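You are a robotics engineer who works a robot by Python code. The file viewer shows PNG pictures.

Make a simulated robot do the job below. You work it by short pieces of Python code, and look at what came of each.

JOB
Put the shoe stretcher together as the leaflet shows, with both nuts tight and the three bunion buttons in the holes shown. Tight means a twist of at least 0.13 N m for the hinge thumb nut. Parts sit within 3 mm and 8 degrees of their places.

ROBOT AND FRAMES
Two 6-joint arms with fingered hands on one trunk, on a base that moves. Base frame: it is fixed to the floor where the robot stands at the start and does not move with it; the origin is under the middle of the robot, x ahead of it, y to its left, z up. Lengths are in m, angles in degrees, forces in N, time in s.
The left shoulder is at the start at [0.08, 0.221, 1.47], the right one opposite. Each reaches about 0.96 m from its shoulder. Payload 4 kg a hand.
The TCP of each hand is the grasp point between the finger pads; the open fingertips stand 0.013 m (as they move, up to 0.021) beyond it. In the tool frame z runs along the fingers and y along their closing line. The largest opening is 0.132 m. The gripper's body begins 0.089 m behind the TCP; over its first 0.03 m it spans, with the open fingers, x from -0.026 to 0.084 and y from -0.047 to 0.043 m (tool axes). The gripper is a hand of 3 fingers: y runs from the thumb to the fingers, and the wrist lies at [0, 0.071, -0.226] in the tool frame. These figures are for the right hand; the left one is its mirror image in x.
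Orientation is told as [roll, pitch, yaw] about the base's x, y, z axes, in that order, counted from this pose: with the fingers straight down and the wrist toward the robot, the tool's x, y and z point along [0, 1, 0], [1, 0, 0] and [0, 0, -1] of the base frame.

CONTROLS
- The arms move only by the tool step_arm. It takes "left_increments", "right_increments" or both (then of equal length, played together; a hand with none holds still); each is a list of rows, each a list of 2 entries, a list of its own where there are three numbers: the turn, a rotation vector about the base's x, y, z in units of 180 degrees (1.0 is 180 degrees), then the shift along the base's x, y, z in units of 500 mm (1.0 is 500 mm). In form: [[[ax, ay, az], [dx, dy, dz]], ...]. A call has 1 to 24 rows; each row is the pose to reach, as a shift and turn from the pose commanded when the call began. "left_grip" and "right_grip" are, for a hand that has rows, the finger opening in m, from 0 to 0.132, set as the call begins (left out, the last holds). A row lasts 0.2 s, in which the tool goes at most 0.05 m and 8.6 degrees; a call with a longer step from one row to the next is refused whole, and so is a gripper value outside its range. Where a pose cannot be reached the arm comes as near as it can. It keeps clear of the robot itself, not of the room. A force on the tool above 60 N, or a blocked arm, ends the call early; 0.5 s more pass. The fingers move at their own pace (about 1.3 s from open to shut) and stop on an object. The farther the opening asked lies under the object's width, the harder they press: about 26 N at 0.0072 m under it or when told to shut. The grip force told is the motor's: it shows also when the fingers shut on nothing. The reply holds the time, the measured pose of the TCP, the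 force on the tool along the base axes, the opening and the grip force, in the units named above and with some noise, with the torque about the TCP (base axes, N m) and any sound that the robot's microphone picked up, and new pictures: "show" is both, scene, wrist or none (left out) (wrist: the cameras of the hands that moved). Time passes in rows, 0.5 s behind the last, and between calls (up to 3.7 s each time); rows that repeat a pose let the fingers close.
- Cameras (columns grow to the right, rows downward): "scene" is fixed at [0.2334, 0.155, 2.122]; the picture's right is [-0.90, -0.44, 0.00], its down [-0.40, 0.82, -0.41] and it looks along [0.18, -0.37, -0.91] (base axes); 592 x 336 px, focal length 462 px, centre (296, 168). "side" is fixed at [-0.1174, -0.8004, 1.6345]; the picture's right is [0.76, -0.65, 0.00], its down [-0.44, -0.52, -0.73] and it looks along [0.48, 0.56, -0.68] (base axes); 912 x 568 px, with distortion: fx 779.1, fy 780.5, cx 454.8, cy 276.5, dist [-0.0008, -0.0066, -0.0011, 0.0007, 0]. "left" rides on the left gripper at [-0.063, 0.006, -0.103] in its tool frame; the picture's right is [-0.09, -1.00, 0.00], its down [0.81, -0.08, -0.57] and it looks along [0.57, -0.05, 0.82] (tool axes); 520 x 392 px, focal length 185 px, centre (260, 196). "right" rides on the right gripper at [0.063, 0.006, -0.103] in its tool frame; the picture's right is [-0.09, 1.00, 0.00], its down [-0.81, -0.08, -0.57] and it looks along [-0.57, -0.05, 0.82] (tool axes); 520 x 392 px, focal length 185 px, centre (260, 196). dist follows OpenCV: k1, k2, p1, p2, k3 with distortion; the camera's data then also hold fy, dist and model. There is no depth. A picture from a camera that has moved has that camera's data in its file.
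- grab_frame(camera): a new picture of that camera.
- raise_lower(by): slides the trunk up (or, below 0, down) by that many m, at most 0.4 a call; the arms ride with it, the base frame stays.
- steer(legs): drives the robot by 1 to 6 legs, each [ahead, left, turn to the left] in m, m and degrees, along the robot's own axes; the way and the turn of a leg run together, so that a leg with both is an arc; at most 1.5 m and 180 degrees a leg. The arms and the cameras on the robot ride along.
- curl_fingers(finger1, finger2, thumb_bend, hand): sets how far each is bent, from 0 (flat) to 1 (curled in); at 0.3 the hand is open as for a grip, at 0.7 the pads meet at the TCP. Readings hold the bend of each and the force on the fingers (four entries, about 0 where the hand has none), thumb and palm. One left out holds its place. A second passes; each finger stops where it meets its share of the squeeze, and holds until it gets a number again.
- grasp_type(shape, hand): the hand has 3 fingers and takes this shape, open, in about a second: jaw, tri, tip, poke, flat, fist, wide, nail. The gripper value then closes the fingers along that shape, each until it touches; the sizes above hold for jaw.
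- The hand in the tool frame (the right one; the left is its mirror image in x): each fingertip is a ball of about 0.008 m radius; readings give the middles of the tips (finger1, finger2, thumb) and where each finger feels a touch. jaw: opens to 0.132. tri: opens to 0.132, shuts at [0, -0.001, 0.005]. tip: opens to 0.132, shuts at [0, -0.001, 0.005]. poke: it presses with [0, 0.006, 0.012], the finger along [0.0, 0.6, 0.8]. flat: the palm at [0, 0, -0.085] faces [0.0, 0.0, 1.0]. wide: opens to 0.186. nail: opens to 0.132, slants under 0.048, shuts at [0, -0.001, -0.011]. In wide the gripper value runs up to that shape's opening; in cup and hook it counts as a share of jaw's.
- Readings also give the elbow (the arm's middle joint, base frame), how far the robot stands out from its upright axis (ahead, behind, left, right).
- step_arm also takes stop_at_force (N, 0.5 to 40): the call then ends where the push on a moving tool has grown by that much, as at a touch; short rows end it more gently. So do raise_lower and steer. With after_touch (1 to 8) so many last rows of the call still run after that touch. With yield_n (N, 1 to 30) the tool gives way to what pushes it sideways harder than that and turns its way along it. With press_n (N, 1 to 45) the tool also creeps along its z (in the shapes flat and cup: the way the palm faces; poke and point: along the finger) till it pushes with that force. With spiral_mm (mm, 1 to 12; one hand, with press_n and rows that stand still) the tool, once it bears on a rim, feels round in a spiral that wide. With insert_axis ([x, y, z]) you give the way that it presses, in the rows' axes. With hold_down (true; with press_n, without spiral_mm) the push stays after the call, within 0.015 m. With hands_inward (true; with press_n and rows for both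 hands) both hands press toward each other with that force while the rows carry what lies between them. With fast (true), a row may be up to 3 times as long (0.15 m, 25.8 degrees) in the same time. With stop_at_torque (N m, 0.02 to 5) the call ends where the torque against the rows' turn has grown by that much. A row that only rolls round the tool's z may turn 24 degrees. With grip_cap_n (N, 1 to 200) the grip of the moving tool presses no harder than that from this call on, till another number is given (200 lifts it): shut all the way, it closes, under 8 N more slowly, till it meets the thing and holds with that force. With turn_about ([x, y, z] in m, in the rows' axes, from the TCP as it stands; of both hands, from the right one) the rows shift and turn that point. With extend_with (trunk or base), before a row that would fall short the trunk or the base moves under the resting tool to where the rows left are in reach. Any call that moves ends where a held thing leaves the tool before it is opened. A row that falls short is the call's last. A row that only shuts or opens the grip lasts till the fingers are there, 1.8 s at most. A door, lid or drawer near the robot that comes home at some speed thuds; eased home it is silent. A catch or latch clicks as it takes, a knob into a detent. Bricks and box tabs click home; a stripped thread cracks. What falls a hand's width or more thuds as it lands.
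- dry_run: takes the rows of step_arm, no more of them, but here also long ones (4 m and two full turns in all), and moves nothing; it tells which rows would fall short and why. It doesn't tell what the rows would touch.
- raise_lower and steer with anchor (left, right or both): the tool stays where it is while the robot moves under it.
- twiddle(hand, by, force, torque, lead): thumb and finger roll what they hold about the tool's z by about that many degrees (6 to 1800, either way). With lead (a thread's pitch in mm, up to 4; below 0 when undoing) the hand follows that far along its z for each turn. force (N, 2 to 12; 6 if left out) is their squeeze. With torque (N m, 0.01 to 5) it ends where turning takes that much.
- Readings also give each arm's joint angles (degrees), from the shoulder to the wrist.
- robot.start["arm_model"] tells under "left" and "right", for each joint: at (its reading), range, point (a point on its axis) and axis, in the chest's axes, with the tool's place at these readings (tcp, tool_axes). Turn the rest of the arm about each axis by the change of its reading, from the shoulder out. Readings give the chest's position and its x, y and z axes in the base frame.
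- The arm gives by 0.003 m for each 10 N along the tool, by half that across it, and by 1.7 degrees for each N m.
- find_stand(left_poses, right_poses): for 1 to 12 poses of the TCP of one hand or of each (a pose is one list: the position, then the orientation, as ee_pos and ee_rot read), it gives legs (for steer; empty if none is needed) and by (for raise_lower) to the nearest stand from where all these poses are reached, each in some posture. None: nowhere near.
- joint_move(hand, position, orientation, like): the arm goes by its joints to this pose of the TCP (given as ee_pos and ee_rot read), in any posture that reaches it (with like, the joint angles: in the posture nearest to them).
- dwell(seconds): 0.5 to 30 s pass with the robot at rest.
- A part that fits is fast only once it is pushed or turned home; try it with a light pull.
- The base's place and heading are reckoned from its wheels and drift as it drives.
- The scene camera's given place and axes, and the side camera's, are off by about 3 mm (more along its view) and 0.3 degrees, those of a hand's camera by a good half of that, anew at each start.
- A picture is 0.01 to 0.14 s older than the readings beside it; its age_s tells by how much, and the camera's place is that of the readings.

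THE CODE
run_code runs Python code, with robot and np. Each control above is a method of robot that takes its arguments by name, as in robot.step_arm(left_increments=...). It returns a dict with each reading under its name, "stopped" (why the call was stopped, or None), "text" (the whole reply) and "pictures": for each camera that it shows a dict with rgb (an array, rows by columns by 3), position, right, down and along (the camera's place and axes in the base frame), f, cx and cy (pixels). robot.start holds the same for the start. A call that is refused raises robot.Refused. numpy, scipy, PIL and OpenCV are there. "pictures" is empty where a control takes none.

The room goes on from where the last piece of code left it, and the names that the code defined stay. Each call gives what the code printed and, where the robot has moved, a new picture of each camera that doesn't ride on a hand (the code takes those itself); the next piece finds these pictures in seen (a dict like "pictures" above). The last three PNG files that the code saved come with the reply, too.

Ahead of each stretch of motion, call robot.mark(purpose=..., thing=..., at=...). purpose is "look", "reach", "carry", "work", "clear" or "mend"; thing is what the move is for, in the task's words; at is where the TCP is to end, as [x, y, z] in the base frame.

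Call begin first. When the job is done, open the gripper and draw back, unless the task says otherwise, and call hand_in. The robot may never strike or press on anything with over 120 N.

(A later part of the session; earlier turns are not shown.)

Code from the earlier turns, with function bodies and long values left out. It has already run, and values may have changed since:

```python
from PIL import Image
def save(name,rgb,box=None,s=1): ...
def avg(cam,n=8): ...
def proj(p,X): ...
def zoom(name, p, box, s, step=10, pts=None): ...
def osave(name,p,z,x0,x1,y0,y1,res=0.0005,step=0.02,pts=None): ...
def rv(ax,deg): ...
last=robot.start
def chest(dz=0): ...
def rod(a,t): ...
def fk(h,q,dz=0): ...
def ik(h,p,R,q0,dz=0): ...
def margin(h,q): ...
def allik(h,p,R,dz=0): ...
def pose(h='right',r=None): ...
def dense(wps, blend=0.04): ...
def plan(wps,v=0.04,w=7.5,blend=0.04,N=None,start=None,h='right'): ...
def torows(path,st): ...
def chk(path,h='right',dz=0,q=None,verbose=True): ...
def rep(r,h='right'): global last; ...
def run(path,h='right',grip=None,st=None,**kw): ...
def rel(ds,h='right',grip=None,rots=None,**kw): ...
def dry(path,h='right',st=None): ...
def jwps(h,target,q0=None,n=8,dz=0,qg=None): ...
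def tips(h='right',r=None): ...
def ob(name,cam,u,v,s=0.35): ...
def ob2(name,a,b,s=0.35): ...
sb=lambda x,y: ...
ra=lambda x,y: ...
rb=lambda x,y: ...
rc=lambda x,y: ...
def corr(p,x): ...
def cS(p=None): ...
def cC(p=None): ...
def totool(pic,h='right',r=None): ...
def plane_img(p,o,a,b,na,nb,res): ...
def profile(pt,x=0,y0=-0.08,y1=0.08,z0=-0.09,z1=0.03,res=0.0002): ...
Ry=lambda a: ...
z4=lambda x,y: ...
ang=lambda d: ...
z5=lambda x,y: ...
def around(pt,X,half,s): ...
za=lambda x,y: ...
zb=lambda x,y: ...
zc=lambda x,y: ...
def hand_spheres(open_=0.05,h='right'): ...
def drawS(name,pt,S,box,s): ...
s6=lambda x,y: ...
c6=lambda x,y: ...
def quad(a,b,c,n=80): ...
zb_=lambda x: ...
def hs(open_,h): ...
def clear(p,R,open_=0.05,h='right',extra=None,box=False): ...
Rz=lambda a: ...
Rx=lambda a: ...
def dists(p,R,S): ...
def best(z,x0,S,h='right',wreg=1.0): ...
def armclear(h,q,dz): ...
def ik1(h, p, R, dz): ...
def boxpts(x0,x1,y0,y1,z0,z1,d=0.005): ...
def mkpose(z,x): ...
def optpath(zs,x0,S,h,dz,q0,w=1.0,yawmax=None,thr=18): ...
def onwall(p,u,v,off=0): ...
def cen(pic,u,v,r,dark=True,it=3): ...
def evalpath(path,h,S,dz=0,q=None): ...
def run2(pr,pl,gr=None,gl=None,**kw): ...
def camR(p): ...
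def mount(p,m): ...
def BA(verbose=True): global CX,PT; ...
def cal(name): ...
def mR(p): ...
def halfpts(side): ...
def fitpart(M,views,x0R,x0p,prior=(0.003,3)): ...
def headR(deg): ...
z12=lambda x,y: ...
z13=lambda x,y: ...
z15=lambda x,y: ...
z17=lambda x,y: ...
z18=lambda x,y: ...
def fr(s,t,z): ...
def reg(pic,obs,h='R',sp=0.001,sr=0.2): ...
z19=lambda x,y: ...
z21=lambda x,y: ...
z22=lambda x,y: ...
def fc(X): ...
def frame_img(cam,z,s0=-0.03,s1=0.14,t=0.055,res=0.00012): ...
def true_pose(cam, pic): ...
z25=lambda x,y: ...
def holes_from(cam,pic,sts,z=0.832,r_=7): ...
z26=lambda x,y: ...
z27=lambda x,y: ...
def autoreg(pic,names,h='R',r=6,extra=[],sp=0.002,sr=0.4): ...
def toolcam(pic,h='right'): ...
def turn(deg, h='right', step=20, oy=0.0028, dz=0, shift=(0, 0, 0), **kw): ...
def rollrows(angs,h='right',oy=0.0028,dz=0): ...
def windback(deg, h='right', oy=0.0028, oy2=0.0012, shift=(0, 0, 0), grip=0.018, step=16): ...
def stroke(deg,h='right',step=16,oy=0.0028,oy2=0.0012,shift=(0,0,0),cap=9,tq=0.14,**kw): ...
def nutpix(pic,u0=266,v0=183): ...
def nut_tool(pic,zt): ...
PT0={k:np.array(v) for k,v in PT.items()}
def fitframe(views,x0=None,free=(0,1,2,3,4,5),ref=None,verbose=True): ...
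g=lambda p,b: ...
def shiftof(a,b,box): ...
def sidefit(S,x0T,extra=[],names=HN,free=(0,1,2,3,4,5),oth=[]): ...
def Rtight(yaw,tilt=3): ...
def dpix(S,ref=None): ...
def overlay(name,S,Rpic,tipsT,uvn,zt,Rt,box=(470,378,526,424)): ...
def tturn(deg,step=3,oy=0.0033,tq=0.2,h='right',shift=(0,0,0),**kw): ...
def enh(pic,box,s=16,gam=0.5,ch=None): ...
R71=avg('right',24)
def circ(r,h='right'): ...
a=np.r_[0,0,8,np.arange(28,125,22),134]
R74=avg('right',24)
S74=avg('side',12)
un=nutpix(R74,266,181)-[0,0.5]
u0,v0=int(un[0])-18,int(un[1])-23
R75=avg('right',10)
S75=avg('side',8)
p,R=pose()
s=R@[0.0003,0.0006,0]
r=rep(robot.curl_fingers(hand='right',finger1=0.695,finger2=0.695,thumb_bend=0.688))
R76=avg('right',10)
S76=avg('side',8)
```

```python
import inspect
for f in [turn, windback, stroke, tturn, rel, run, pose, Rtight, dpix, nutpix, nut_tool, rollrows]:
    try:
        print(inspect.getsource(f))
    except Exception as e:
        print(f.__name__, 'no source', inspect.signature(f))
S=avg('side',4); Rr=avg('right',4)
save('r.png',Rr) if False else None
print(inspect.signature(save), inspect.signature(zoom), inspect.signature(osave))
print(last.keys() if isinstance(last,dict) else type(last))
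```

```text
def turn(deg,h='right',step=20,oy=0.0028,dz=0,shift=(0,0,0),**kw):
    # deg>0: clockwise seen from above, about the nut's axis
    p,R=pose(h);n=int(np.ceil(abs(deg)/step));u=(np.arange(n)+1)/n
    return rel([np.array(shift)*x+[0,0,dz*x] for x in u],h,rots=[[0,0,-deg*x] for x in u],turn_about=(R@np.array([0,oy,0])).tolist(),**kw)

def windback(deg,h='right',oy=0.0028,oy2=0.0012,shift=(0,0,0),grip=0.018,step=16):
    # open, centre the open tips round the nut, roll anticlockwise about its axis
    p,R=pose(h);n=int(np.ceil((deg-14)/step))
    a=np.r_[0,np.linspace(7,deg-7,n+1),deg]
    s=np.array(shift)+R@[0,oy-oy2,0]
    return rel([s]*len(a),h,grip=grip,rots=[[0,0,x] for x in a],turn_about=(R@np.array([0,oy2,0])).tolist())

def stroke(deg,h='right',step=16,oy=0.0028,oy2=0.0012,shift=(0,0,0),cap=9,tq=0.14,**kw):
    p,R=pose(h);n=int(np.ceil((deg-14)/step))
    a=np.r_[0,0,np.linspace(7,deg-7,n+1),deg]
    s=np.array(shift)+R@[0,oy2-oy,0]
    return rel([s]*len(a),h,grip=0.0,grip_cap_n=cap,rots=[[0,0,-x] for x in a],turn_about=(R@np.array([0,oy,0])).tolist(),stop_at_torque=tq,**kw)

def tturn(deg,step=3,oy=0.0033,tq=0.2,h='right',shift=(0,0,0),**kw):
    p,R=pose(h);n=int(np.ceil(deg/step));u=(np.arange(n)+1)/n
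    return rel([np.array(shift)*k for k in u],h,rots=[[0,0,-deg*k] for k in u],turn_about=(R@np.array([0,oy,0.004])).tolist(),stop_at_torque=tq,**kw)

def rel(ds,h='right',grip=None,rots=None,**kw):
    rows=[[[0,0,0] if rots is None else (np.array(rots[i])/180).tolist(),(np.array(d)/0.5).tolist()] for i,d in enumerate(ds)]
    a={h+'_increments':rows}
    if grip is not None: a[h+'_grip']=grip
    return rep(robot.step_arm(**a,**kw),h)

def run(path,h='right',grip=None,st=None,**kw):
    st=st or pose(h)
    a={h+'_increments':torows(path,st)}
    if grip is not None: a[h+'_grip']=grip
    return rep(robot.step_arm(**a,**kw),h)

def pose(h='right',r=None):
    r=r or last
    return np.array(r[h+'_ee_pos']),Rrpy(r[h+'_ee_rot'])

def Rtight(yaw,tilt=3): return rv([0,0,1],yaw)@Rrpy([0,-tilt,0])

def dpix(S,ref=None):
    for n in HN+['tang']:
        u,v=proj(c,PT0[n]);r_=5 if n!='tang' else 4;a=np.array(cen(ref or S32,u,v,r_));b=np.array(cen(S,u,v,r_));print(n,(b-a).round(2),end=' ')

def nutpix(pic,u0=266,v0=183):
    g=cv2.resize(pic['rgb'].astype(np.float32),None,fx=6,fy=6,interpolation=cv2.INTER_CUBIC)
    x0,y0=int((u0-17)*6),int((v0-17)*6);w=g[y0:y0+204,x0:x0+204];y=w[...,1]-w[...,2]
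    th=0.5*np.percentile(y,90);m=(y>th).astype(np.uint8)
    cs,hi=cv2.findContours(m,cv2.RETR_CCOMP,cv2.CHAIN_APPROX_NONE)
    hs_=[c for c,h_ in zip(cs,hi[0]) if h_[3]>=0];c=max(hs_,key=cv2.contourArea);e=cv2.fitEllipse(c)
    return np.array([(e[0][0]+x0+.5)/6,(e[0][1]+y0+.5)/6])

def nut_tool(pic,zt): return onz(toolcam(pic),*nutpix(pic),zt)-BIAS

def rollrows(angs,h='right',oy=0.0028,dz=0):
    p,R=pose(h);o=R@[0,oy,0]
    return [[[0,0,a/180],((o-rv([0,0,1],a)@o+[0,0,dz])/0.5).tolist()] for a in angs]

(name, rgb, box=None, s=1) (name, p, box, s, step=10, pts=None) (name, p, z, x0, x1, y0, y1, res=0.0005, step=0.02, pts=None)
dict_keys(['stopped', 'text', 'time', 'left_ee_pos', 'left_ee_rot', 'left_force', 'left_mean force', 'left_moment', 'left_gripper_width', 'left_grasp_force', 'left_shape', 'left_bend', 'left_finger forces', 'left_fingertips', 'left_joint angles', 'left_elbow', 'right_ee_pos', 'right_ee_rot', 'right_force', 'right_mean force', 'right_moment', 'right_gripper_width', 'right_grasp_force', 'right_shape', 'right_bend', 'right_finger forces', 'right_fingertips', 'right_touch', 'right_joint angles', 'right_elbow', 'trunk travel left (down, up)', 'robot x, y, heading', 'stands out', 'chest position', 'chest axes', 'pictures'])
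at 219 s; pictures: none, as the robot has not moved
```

```python
print(last['text'])
S=avg('side',4); Rr=avg('right',4)
save('r.png',Rr['rgb'],(180,110,360,260),5)
u,v=proj(S,np.array([0.32,-0.33,0.85]));print(u,v)
save('s.png',S['rgb'],(int(u-110),int(v-110),int(u+110),int(v+90)),4)
save('sf.png',S['rgb'])
```

```text
time: 219.2
left_ee_pos: [0.5279, 0.3467, 1.2138]
left_ee_rot: [21.8, -2.2, -85.3]
left_force: [1.2, -0.1, 0.1]
left_mean force: [0.09, -0.03, -0.15]
left_moment: [0.0, -0.02, 0.03]
left_gripper_width: 0.0389
left_grasp_force: 0.1
left_shape: jaw
left_bend: [0.58, 0.58, 0.58]
left_finger forces: [0.1, 0.1, 0.0, 0.0, 0.0, 0.0]
left_fingertips: [[-0.0124, 0.027, 0.0047], [0.0118, 0.0269, 0.0049], [0.0, -0.0292, 0.0042]]
left_joint angles: [8.8, 8.9, 0.0, 124.1, -37.9, -105.2, -105.3]
left_elbow: [0.1769, 0.2339, 1.2201]
right_ee_pos: [0.3193, -0.3687, 0.8637]
right_ee_rot: [0.1, -2.8, -59.9]
right_force: [2.2, -1.3, 0.5]
right_mean force: [0.51, -0.48, 0.14]
right_moment: [-0.01, 0.0, -0.03]
right_gripper_width: 0.0098
right_grasp_force: 0.7
right_shape: fingers
right_bend: [0.69, 0.69, 0.68]
right_finger forces: [1.5, 0.0, 0.1, 0.0, 0.0, 0.0]
right_fingertips: [[0.0121, 0.0087, 0.0058], [-0.0119, 0.0093, 0.0062], [0.0001, -0.012, 0.0042]]
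right_touch: [[0.0068, 0.0071, 0.0136], -, -]
right_joint angles: [36.8, -4.5, 0.0, 81.5, 14.8, -111.2, 24.1]
right_elbow: [0.0873, -0.2282, 1.208]
trunk travel left (down, up): [-0.837, 0.003]
robot x, y, heading: [0.0001, 0.0015, -0.0]
stands out: [0.554, 0.29, 0.416, 0.486]
chest position: [0.0023, -0.0007, 1.5854]
chest axes: [[1.0, 0.0, -0.0018], [0.0, 1.0, 0.0003], [0.0018, -0.0003, 1.0]]
475.28156670443144 383.4977365579045
at 219 s; pictures: r.png, s.png, sf.png
```

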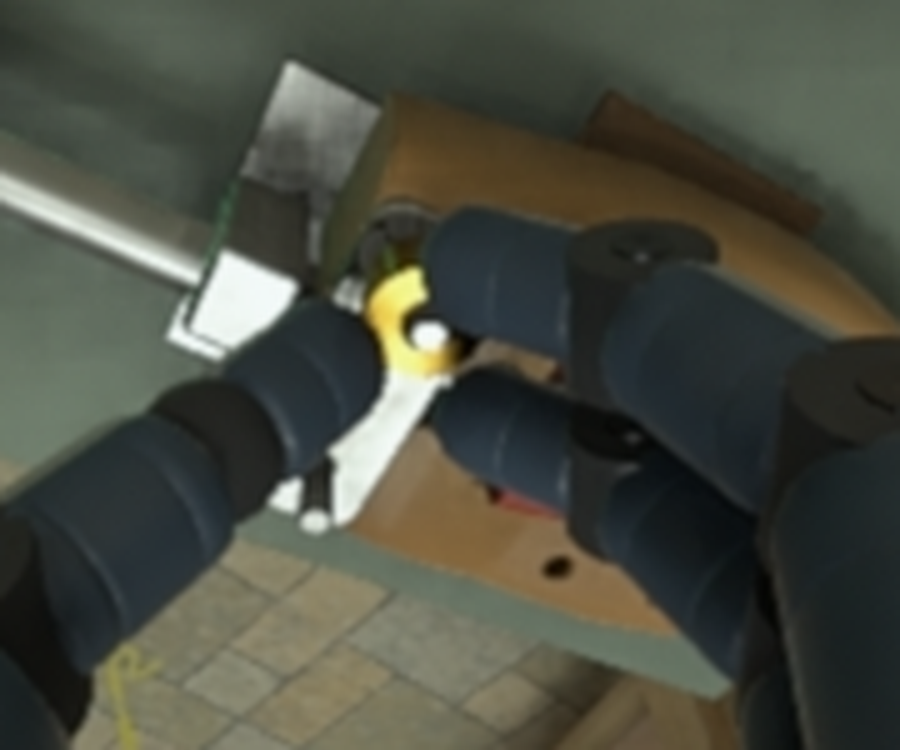

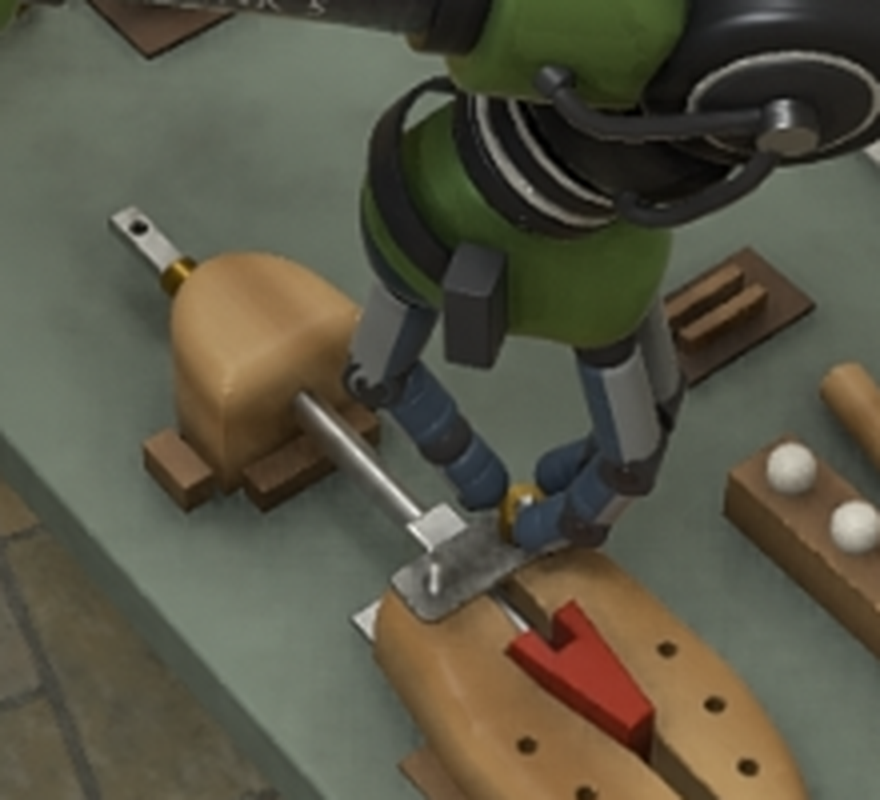

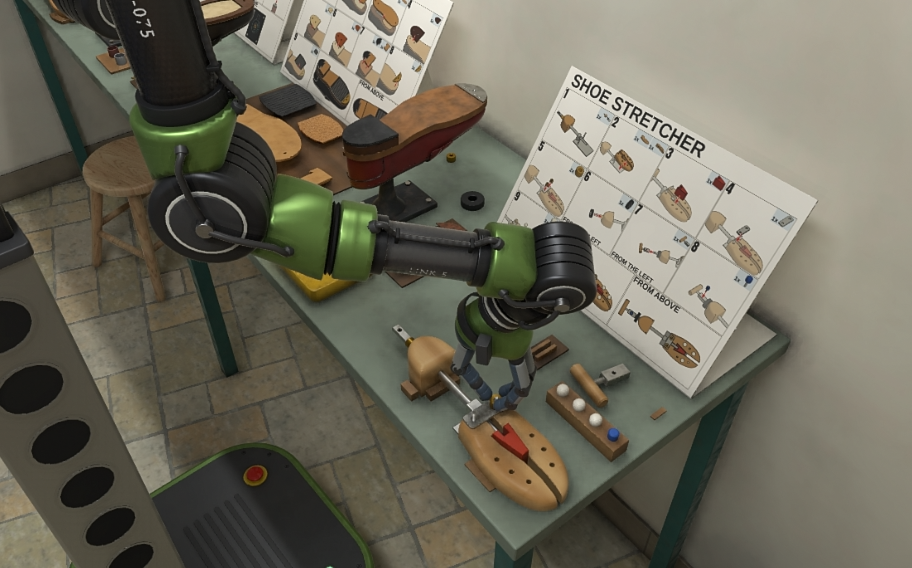

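```python
robot.mark(purpose='work',thing='first hinge thumb nut',at=[0.320,-0.3683,0.859])
p,R=pose()
s=R[:,0]*0.0007; s[2]=0
r=rel([s,s+[0,0,-0.002],s+[0,0,-0.004],s+[0,0,-0.006],s+[0,0,-0.006],s+[0,0,-0.006]],stop_at_force=12)
for k in ['stopped','right_ee_pos','right_ee_rot','right_force','right_mean force','right_moment','right_bend','right_finger forces','right_fingertips','right_touch']:
    print(k,r.get(k))
Rr=avg('right',3);save('r.png',Rr['rgb'],(200,130,340,240),6)
```

```text
t 221.0 stopped None
  ee_pos [0.3196, -0.3685, 0.8613];  ee_rot [0.2, -2.9, -59.9];  force [0.3, -0.2, 8.0];  moment [-0.02, -0.05, -0.01];  gripper_width 0.0097;  grasp_force 4.3;  finger forces [3.6, 3.4, 0.0, 0.1, 1.6, 0.0];  fingertips [[0.012, 0.0089, 0.0054], [-0.0121, 0.0102, 0.0053], [0.0001, -0.012, 0.0042]];  joint angles [36.6, -4.2, 0.0, 80.6, 14.8, -110.6, 24.1]; chest [0.0022, 0.0003, 1.5856]
  | left_mean force: [-0.19, 0.09, 0.09]
  | right_mean force: [0.47, -0.33, 7.01]
  | right_touch: [[0.0064, 0.0071, 0.0095], [-0.0076, 0.0069, 0.0101], [0.0001, -0.0073, 0.0094]]
  | right joints allow a turn about the tool's z of: [140.0, -200.0]
stopped None
right_ee_pos [0.3196, -0.3685, 0.8613]
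right_ee_rot [0.2, -2.9, -59.9]
right_force [0.3, -0.2, 8.0]
right_mean force [0.47, -0.33, 7.01]
right_moment [-0.02, -0.05, -0.01]
right_bend [0.69, 0.69, 0.68]
right_finger forces [3.6, 3.4, 0.0, 0.1, 1.6, 0.0]
right_fingertips [[0.012, 0.0089, 0.0054], [-0.0121, 0.0102, 0.0053], [0.0001, -0.012, 0.0042]]
right_touch [[0.0064, 0.0071, 0.0095], [-0.0076, 0.0069, 0.0101], [0.0001, -0.0073, 0.0094]]
at 221 s; pictures: scene, side, r.png
```

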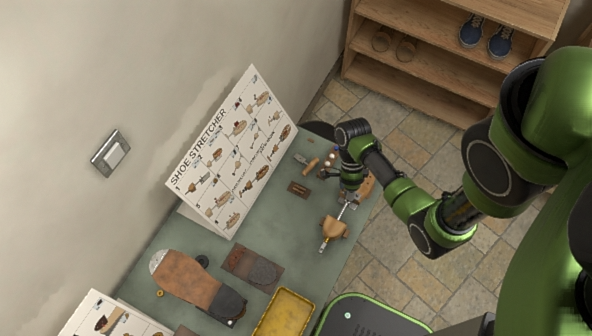

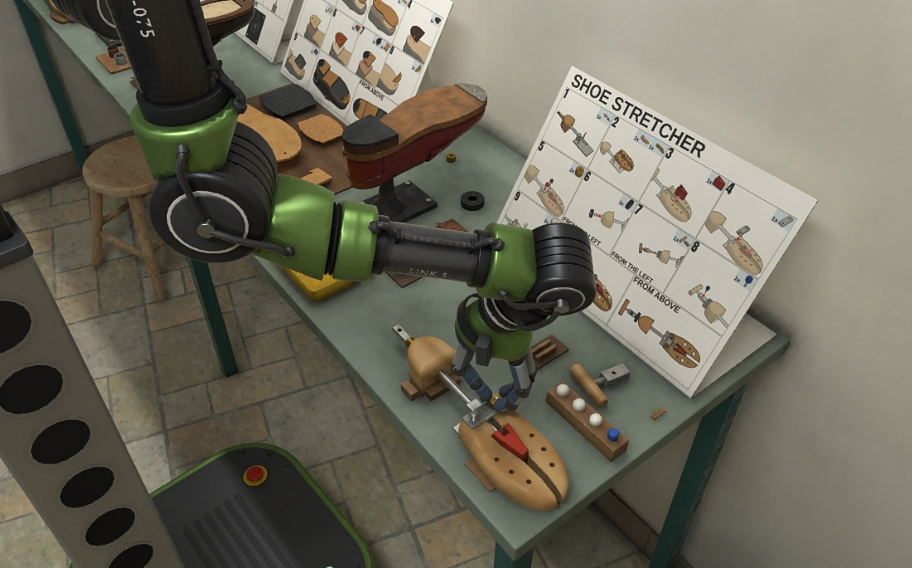

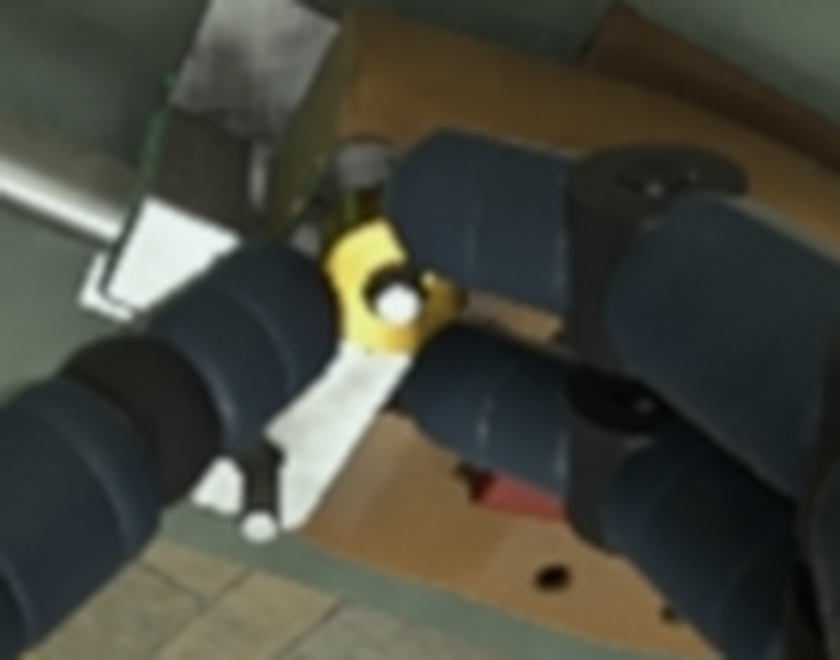

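```python
def show(r,ks=('stopped','right_mean force','right_moment','right_bend','right_touch')):
    pass
p,R=pose()
n=8
ds=[[0,0,-0.002],[0,0,-0.004]]+[[0,0,-0.004]]*n
rots=[[0,0,0],[0,0,0]]+[[0,0,-3*(i+1)] for i in range(n)]
r=rel(ds,rots=rots,turn_about=(R@np.array([-0.0003,0.0017,0.0095])).tolist(),stop_at_torque=0.17)
print(r['right_bend'])
Rr=avg('right',3);save('r.png',Rr['rgb'],(200,130,340,240),6)
```

```text
t 222.9 stopped stopped in row 8 (right hand): the held thing left the tool; the commanded pose is now the measured one
  ee_pos [0.3193, -0.3667, 0.8557];  ee_rot [-0.1, -2.9, -70.8];  force [1.0, 0.9, 1.7];  moment [0.03, 0.0, 0.02];  gripper_width 0.0116;  grasp_force 0.1;  finger forces [0.3, 0.1, 0.0, 0.1, 0.1, 0.0];  fingertips [[0.0123, 0.0104, 0.0037], [-0.0122, 0.0089, 0.006], [-0.0003, -0.0131, 0.0044]];  joint angles [38.0, -4.8, 0.0, 80.3, 19.9, -107.0, 33.3]; chest [0.0036, -0.0004, 1.5852]
  | right joints allow a turn about the tool's z of: [130.0, -210.0]
  | stopped in row 8 (right hand): the held thing left the tool; the commanded pose is now the measured one
[0.69, 0.69, 0.68]
at 223 s; pictures: scene, side, r.png
```

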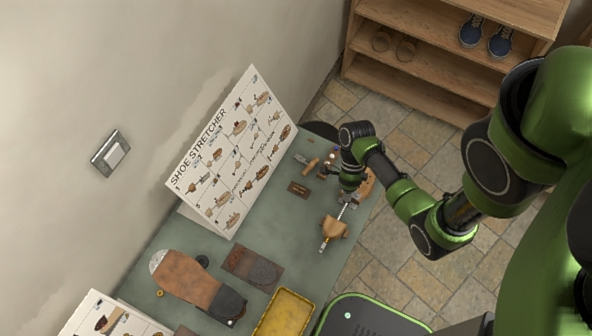

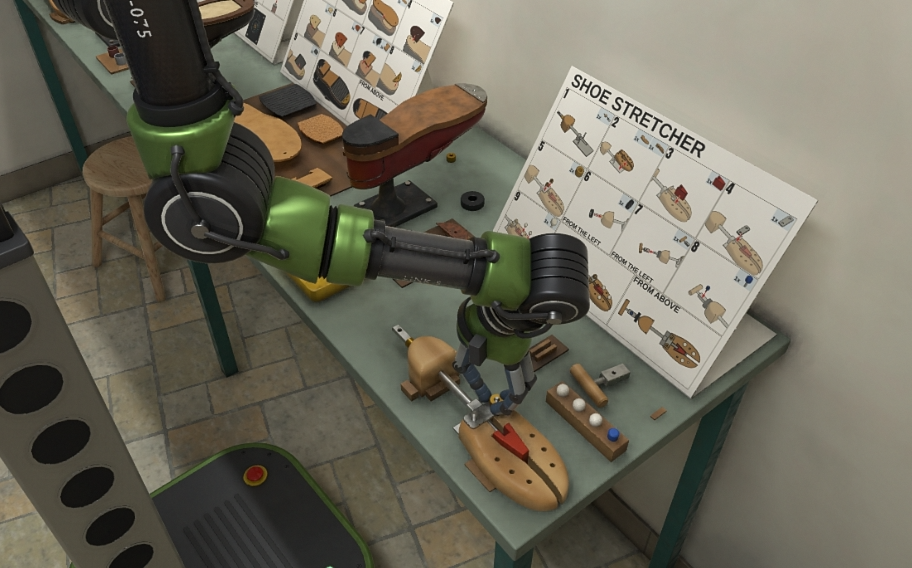

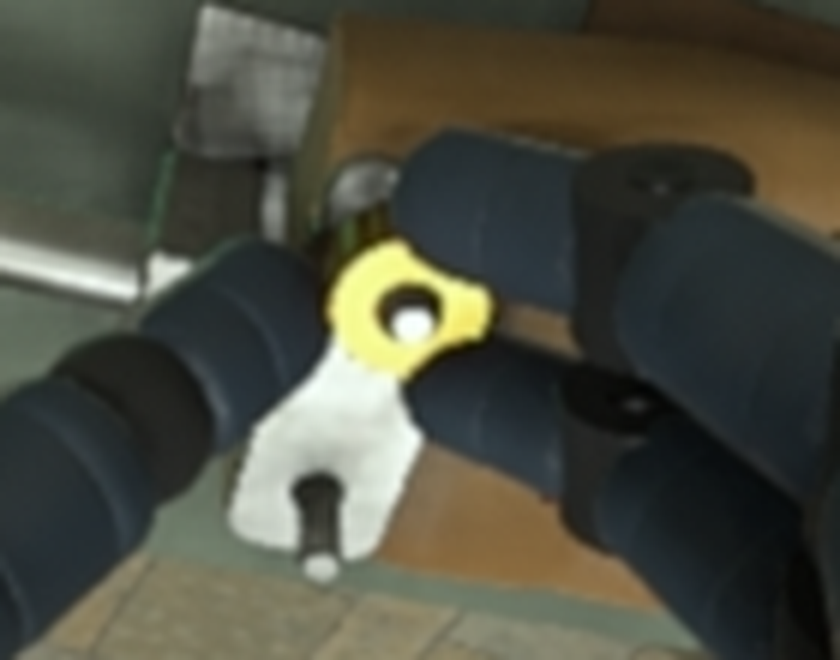

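```python
for k,v in PT0.items(): print(k,np.round(v,4),np.round(fc(v),4))
ps=[]
for i in range(12):
    g=robot.grab_frame(camera='right')
    ps.append(g['pictures']['right']['position'] if 'pictures' in g else g['position'])
print(np.round(ps,4))
print(g.keys())
S=avg('side',6)
u,v=proj(S,np.array([0.31,-0.365,0.85]))
save('s.png',S['rgb'],(int(u-50),int(v-45),int(u+50),int(v+45)),9)
dpix(S)
```

```text
tang [ 0.3116 -0.179   0.831 ] [-191.6   -0.5]
pl_nh [ 0.2753 -0.3411  0.8043] [-28.  -29.3]
pl_fh [ 0.3335 -0.3438  0.8039] [-28.  29.]
pl_nt [ 0.2711 -0.4508  0.8024] [ 81.7 -28.3]
pl_ft [ 0.3285 -0.4534  0.8037] [81.8 29.1]
post [ 0.3039 -0.3489  0.8362] [-21.6  -0.4]
st_n [ 0.4374 -0.3243  0.8183] [-52.3 131.9]
st_f [ 0.473  -0.3259  0.8186] [-52.3 167.5]
nut1 [ 0.5164 -0.2266  0.8124] [-153.6  206.3]
handle [ 0.4965 -0.4191  0.8155] [ 39.7 195.4]
b1 [ 0.4118 -0.4027  0.8312] [ 27.2 110. ]
b2 [ 0.4101 -0.4327  0.8309] [ 57.3 109.7]
b3 [ 0.4083 -0.4627  0.8315] [ 87.3 109.2]
blue [ 0.4073 -0.492   0.8358] [116.6 109.6]
scrap [ 0.4971 -0.4975  0.8033] [118.  199.5]
nut2 [0.6663 0.1238 0.8115] [-510.5  339.9]
ring [ 0.6077 -0.0024  0.8141] [-381.7  287.2]
Bh1 [0.6919 0.0001 0.8283] [-388.1  371.1]
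tph [ 0.5244 -0.055   0.8169] [-325.4  206.3]
A0 [ 0.4416 -0.1398  0.8357] [-236.8  127.5]
A1 [ 0.4283 -0.1955  0.8283] [-180.5  116.8]
A2 [ 0.4294 -0.2199  0.8282] [-156.2  119.1]
A3 [ 0.4351 -0.2429  0.8286] [-133.5  125.8]
a0 [ 0.4001 -0.1165  0.8357] [-258.2   85.1]
a1 [ 0.3853 -0.1727  0.8289] [-201.3   72.8]
a2 [ 0.3859 -0.1966  0.8285] [-177.5   74.5]
a3 [ 0.391  -0.2202  0.8288] [-154.2   80.7]
studF [ 0.3213 -0.3712  0.8572] [-0.  18.1]
w1 [ 0.4928 -0.1337  0.839 ] [-245.3  178.5]
w2 [ 0.478  -0.154   0.8393] [-224.3  164.6]
w3 [ 0.5239 -0.1682  0.8384] [-212.2  211.1]
w4 [ 0.5167 -0.1759  0.8396] [-204.2  204.3]
tapeF1 [ 0.3527 -0.3954  0.8035] [22.6 50.6]
tapeF2 [ 0.3503 -0.4451  0.8039] [72.5 50.5]
studN [ 0.2851 -0.3696  0.8572] [  0.  -18.1]
An1 [ 0.2692 -0.4256  0.832 ] [ 56.7 -31.4]
An2 [ 0.2695 -0.4497  0.8321] [ 80.7 -30. ]
An3 [ 0.2749 -0.4729  0.8322] [103.7 -23.5]
Bh0 [ 0.7066 -0.0565  0.8348] [-332.3  388.4]
Bh2 [0.6923 0.0241 0.8284] [-412.1  370.4]
Bh3 [0.698  0.048  0.8279] [-436.3  375. ]
toe [0.6637 0.062  0.9741] [-448.6  340.1]
Bo1 [ 0.3359 -0.4275  0.8319] [55.5 35.3]
Bo2 [ 0.3355 -0.4515  0.8322] [79.5 36. ]
hA1 [ 0.2727 -0.4258  0.832 ] [ 56.8 -28. ]
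hA2 [ 0.274 -0.45   0.832] [ 80.9 -25.5]
hA3 [ 0.2804 -0.4732  0.832 ] [103.8 -18.1]
hB1 [ 0.3297 -0.4282  0.832 ] [56.5 29.1]
hB2 [ 0.3262 -0.4523  0.832 ] [80.7 26.8]
hB3 [ 0.3183 -0.475   0.832 ] [103.8  19.9]
[[ 0.3795 -0.3476  0.9586]
 [ 0.3795 -0.3476  0.9586]
 [ 0.3795 -0.3476  0.9586]
 [ 0.3795 -0.3476  0.9586]
 [ 0.3795 -0.3476  0.9586]
 [ 0.3795 -0.3476  0.9586]
 [ 0.3795 -0.3476  0.9586]
 [ 0.3795 -0.3476  0.9586]
 [ 0.3795 -0.3476  0.9586]
 [ 0.3795 -0.3476  0.9586]
 [ 0.3795 -0.3476  0.9586]
 [ 0.3795 -0.3476  0.9586]]
dict_keys(['stopped', 'text', 'taken', 'pictures'])
hA1 [ 0.93 -0.68] hA2 [ 0.79 -0.66] hA3 [ 0.69 -0.75] hB1 [ 0.64 -0.5 ] hB2 [ 0.71 -0.53] hB3 [ 0.51 -0.37] tang [ 1.53 -1.15]
at 223 s; pictures: s.png
```

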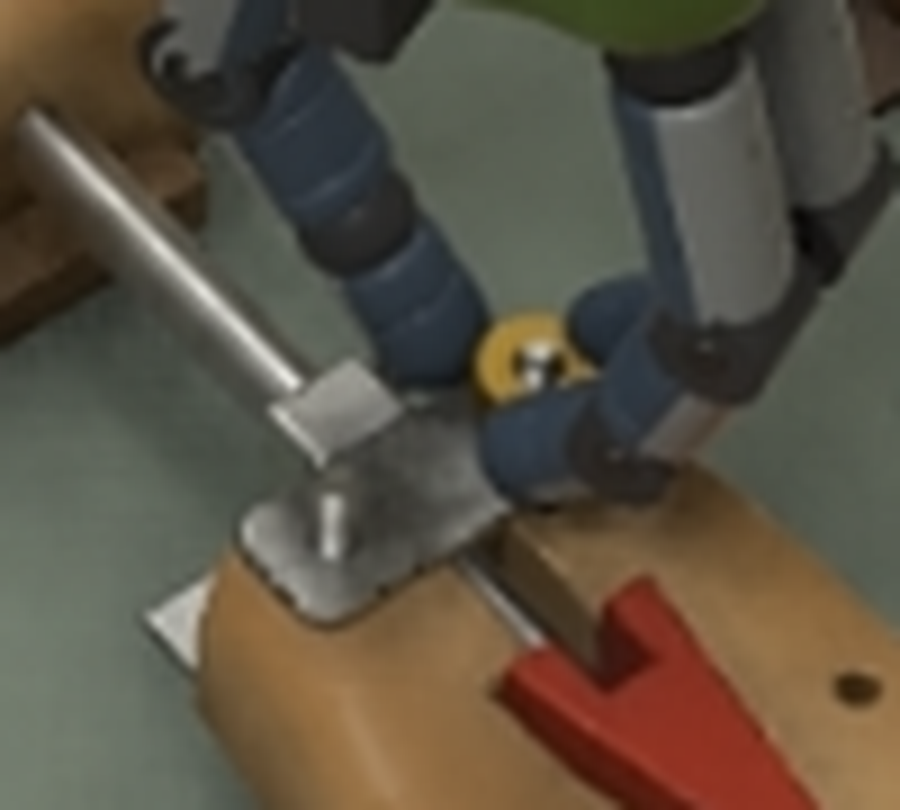

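```python
def curl(f1,f2,th,h='right'):
    r=rep(robot.curl_fingers(finger1=f1,finger2=f2,thumb_bend=th,hand=h),h);print('  bend',r[h+'_bend']);return r
curl(0.645,0.645,0.665)
p,R=pose()
s=R[:,1]*0.0007; s[2]=0
rel([s+[0,0,0.003]])
r=curl(0.673,0.673,0.686)
Rr=avg('right',3);save('r.png',Rr['rgb'],(200,130,340,240),6)
```

```text
t 223.9 stopped None
  ee_pos [0.3193, -0.3669, 0.8556];  ee_rot [-0.1, -2.9, -70.8];  force [1.3, 0.1, -0.7];  moment [0.0, 0.0, 0.0];  gripper_width 0.0198;  grasp_force 0.2;  finger forces [0.0, 0.0, 0.1, 0.0, 0.0, 0.0];  fingertips [[0.012, 0.0172, 0.0047], [-0.0119, 0.0163, 0.006], [-0.0003, -0.0162, 0.0038]];  joint angles [38.1, -4.8, 0.0, 80.3, 19.8, -107.0, 33.2]; chest [0.0035, -0.0003, 1.5853]
  | left_mean force: [0.05, 0.22, -0.07]
  | right_mean force: [0.08, 0.1, 0.28]
  bend [0.64, 0.64, 0.66]
t 224.5 stopped None
  ee_pos [0.32, -0.3673, 0.8587];  ee_rot [-0.1, -2.9, -70.8];  force [0.1, -0.4, -0.3];  moment [0.04, 0.0, 0.02];  gripper_width 0.0198;  grasp_force 0.1;  finger forces [0.0, 0.1, 0.0, 0.1, 0.0, 0.0];  fingertips [[0.012, 0.0172, 0.0047], [-0.0119, 0.0163, 0.006], [-0.0003, -0.0162, 0.0038]];  joint angles [38.2, -4.9, 0.0, 81.0, 19.9, -107.6, 33.4]; chest [0.0035, -0.0004, 1.5853]
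  | right joints allow a turn about the tool's z of: [130.0, -210.0]
t 225.8 stopped None
  ee_pos [0.3197, -0.3669, 0.8604];  ee_rot [-0.1, -2.9, -70.8];  force [-0.4, 2.7, 1.4];  moment [0.03, 0.01, 0.02];  gripper_width 0.0124;  grasp_force 3.1;  finger forces [2.0, 0.2, 0.0, 0.1, 3.9, 0.0];  fingertips [[0.012, 0.0128, 0.0056], [-0.0121, 0.0132, 0.0059], [-0.0007, -0.0125, 0.0055]];  joint angles [38.1, -5.0, 0.0, 81.1, 19.9, -107.6, 33.4]; chest [0.0033, -0.0, 1.5853]
  | left_mean force: [-0.14, 0.07, -0.03]
  | right_mean force: [-0.31, 1.08, 0.12]
  | right_touch: [[0.007, 0.0087, 0.008], -, [0.0009, -0.0058, 0.0074]]
  bend [0.67, 0.66, 0.69]
at 226 s; pictures: scene, side, r.png
```

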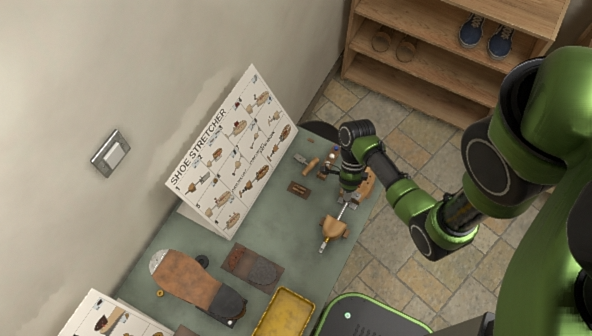

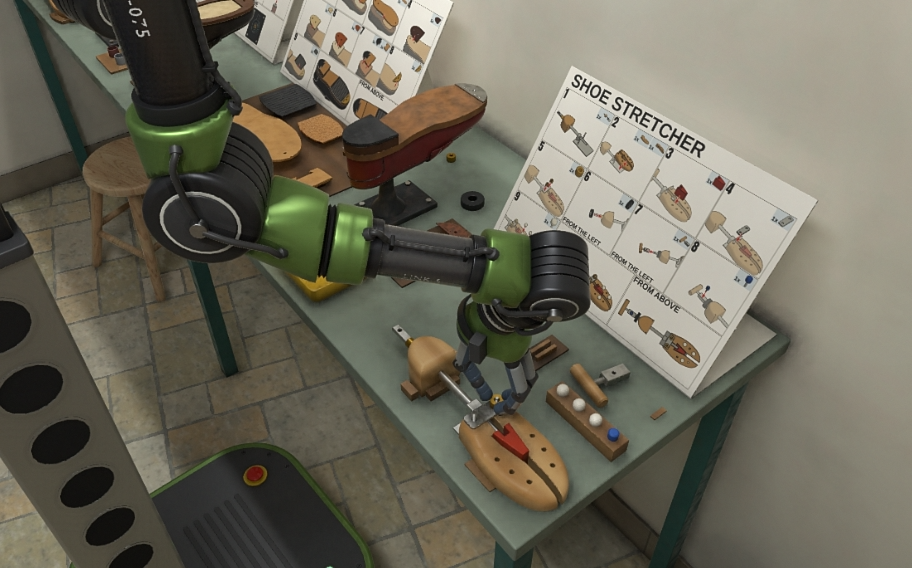

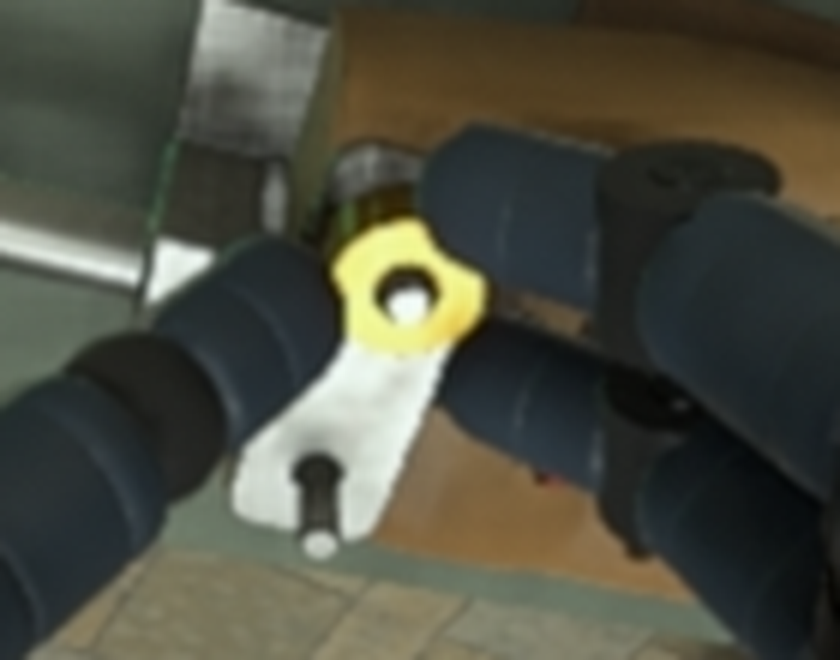

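```python
rel([[0,0,-0.0019]])
r=curl(0.681,0.708,0.699)
Rr=avg('right',3);save('r.png',Rr['rgb'],(200,130,340,240),6)
```

```text
t 226.4 stopped None
  ee_pos [0.3199, -0.3669, 0.8583];  ee_rot [-0.1, -2.9, -70.8];  force [0.6, 1.3, 2.7];  moment [0.05, -0.01, -0.01];  gripper_width 0.0121;  grasp_force 3.6;  finger forces [2.9, 0.5, 0.1, 0.0, 4.1, 0.0];  fingertips [[0.0121, 0.0119, 0.0042], [-0.0121, 0.0132, 0.0059], [0.0002, -0.0119, 0.0036]];  joint angles [38.2, -4.9, 0.0, 80.8, 19.9, -107.4, 33.3]; chest [0.0022, 0.0004, 1.5843]
  | right_touch: [[0.0071, 0.0083, 0.0077], [-0.0059, 0.0101, 0.0074], [0.0012, -0.0055, 0.0059]]
  | right joints allow a turn about the tool's z of: [130.0, -210.0]
t 227.5 stopped None
  ee_pos [0.3195, -0.3679, 0.86];  ee_rot [-0.1, -2.9, -70.8];  force [-1.0, 2.1, 6.1];  moment [-0.03, -0.01, 0.03];  gripper_width 0.011;  grasp_force 10.4;  finger forces [5.6, 5.1, 0.1, 0.1, 10.5, 0.0];  fingertips [[0.0115, 0.0112, 0.0059], [-0.0126, 0.0108, 0.0075], [0.0, -0.0109, 0.003]];  joint angles [38.1, -4.9, 0.0, 80.9, 19.8, -107.5, 33.3]; chest [0.0019, 0.0006, 1.5842]
  | left_mean force: [-0.1, 0.01, 0.03]
  | right_mean force: [-0.57, 1.46, 5.46]
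  | right_touch: [[0.0071, 0.0083, 0.0074], [-0.0071, 0.008, 0.007], [0.0018, -0.0059, 0.0065]]
  bend [0.67, 0.67, 0.69]
at 227 s; pictures: scene, side, r.png
```

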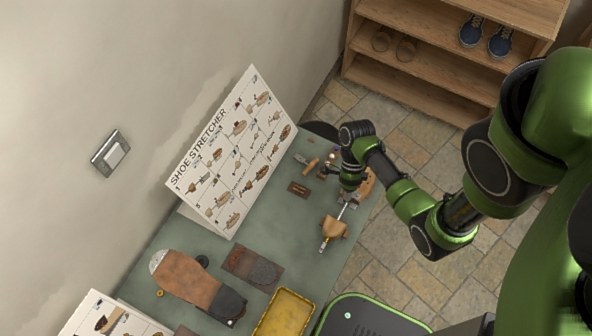

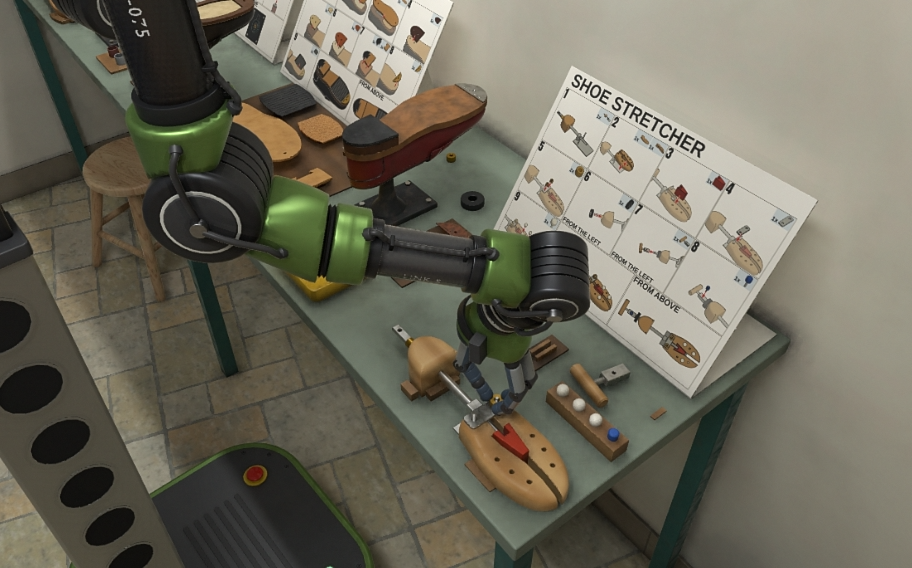

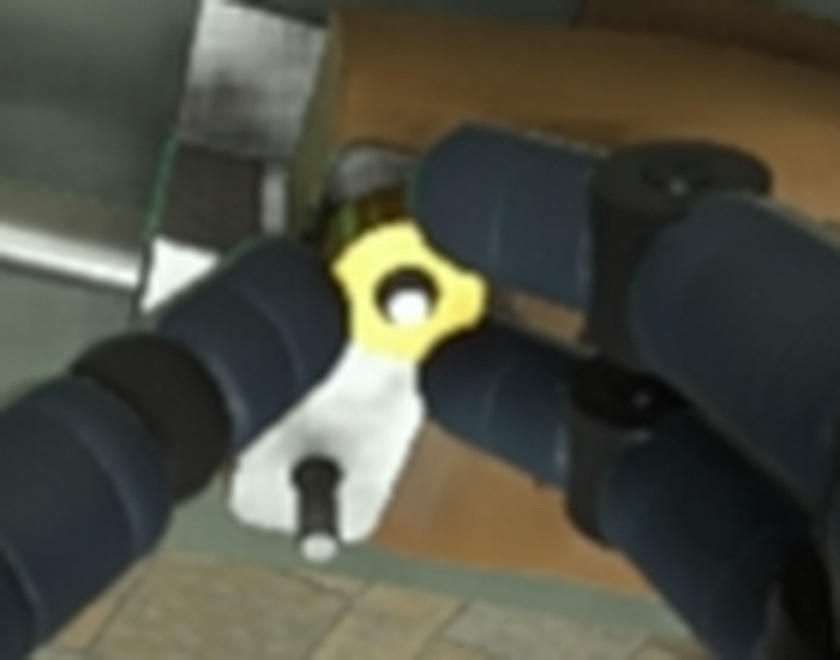

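```python
r=curl(0.688,0.72,0.708)
print(r['text'][-600:])
```

```text
t 228.3 stopped None
  ee_pos [0.3186, -0.3672, 0.8592];  ee_rot [-0.2, -2.8, -70.7];  force [-1.7, 4.6, 4.3];  moment [0.04, -0.05, 0.06];  gripper_width 0.0111;  grasp_force 12.9;  finger forces [6.5, 5.5, 0.0, 0.0, 13.9, 0.0];  fingertips [[0.0121, 0.0129, 0.0052], [-0.0116, 0.0109, 0.0068], [-0.0001, -0.01, 0.0056]];  joint angles [38.1, -4.9, 0.0, 80.9, 19.9, -107.6, 33.3]; chest [0.0017, 0.002, 1.5844]
  | left_mean force: [0.44, 0.17, 0.16]
  | right_mean force: [-1.38, 2.15, 4.92]
  | right_touch: [[0.0087, 0.0098, 0.0076], [-0.0069, 0.0082, 0.0065], [0.0007, -0.0045, 0.0073]]
  bend [0.67, 0.68, 0.7]
ght_finger forces: [6.5, 5.5, 0.0, 0.0, 13.9, 0.0]
right_fingertips: [[0.0121, 0.0129, 0.0052], [-0.0116, 0.0109, 0.0068], [-0.0001, -0.01, 0.0056]]
right_touch: [[0.0087, 0.0098, 0.0076], [-0.0069, 0.0082, 0.0065], [0.0007, -0.0045, 0.0073]]
right_joint angles: [38.1, -4.9, 0.0, 80.9, 19.9, -107.6, 33.3]
right_elbow: [0.0842, -0.2253, 1.2091]
trunk travel left (down, up): [-0.837, 0.003]
robot x, y, heading: [0.0001, 0.0015, -0.0]
stands out: [0.554, 0.29, 0.417, 0.489]
chest position: [0.0017, 0.002, 1.5844]
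chest axes: [[1.0, 0.0001, -0.0011], [-0.0001, 1.0, -0.0009], [0.0011, 0.0009, 1.0]]
at 228 s; pictures: scene, side
```

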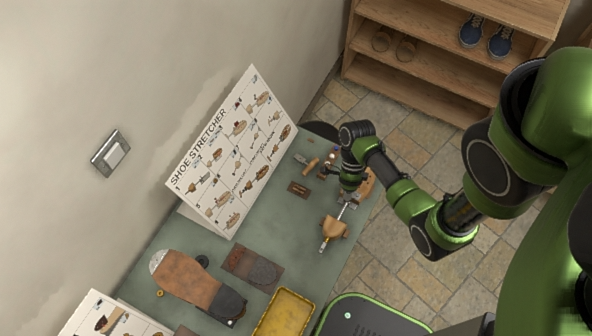

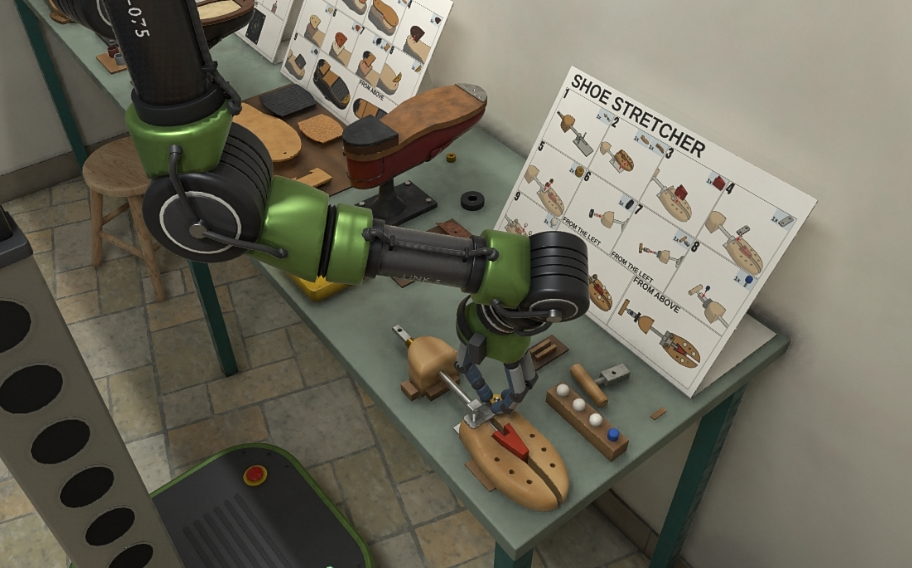

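```python
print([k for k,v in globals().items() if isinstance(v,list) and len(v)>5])
p,R=pose()
n=5
s=-R[:,1]*(-0.0003); s[2]=0
r=rel([s]*(n+2),rots=[[0,0,-3*(i+1)] for i in range(n)]+[[0,0,-3*n]]*2,turn_about=(R@np.array([0.0008,0.0033,0.007])).tolist(),stop_at_torque=0.17,grip_cap_n=40)
print(r['right_bend'])
Rr=avg('right',3);save('r.png',Rr['rgb'],(200,130,340,240),6)
```

```text
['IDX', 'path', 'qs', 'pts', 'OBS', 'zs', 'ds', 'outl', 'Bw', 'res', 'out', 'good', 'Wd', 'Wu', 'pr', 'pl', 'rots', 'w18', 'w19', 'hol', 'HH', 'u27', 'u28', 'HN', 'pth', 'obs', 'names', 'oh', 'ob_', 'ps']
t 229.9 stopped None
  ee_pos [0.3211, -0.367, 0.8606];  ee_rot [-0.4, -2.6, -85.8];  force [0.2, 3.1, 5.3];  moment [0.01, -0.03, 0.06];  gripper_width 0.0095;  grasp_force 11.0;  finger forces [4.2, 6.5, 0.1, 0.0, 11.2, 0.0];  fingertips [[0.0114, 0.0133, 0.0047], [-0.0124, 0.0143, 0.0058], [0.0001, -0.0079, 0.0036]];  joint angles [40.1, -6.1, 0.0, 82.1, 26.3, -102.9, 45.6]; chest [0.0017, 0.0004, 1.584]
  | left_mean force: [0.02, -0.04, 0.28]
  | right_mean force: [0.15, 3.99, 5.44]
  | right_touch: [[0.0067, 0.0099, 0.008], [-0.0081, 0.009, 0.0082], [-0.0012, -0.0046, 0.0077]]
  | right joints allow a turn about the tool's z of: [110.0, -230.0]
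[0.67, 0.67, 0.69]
at 230 s; pictures: scene, side, r.png
```

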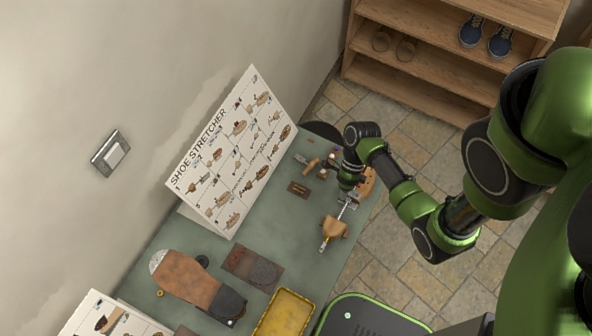

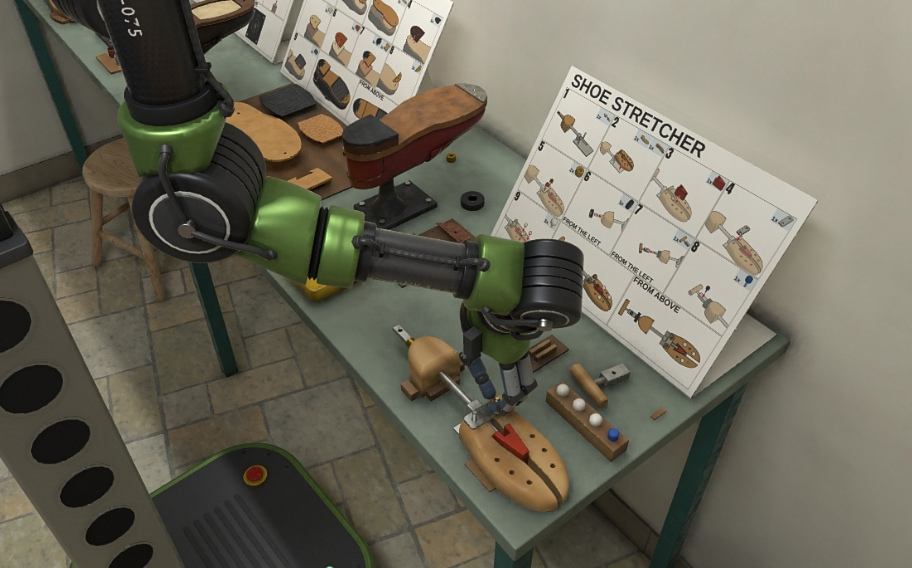

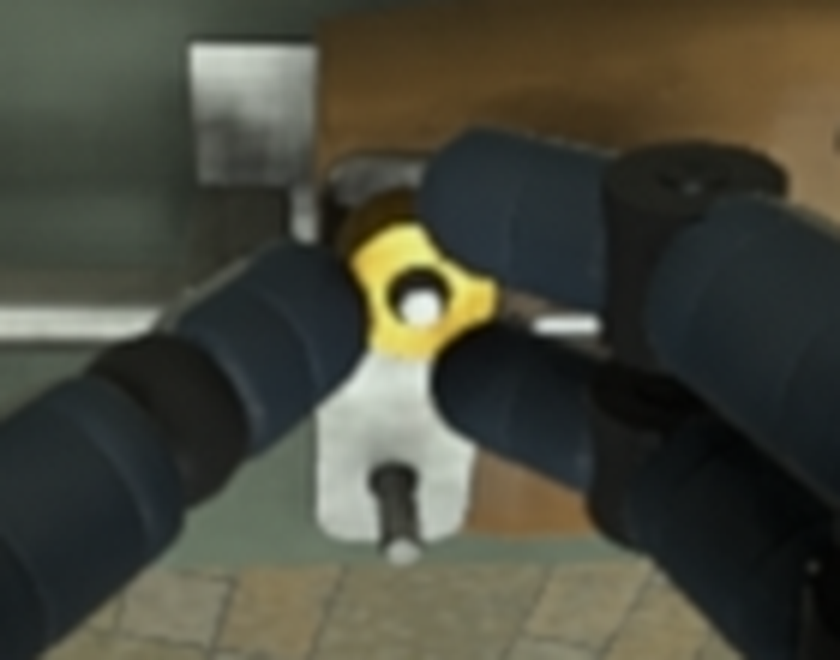

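```python
r=rel([[0,0,0]],grip=0.021)
print(r['right_shape'],r['right_bend'])
Rr=avg('right',4);save('r.png',Rr['rgb'],(200,130,340,240),6)
print(nutpix(Rr), nut_tool(Rr,0.0058))
S=avg('side',4);dpix(S)
```

```text
t 231.3 stopped None
  ee_pos [0.3201, -0.3688, 0.8577];  ee_rot [-0.5, -2.8, -86.0];  force [0.7, 0.3, -0.3];  moment [-0.02, 0.01, 0.04];  gripper_width 0.0221;  grasp_force 0.1;  finger forces [0.0, 0.1, 0.0, 0.0, 0.0, 0.1];  fingertips [[0.0123, 0.0189, 0.0043], [-0.0123, 0.0187, 0.005], [0.0004, -0.02, 0.0044]];  joint angles [40.2, -5.9, 0.0, 81.6, 26.1, -102.4, 45.5]; chest [0.002, -0.0003, 1.5851]
  | left_mean force: [0.08, -0.07, 0.53]
  | right_mean force: [0.51, 1.13, 2.52]
  | right joints allow a turn about the tool's z of: [110.0, -230.0]
tip [0.63, 0.63, 0.63]
[267.4823 181.6193] [-0.0022  0.0031  0.0058]
hA1 [ 0.81 -0.19] hA2 [ 0.78 -0.06] hA3 [ 0.9  -0.08] hB1 [0.77 0.02] hB2 [1.02 0.15] hB3 [0.83 0.22] tang [ 1.89 -0.9 ]
at 231 s; pictures: scene, side, r.png
```

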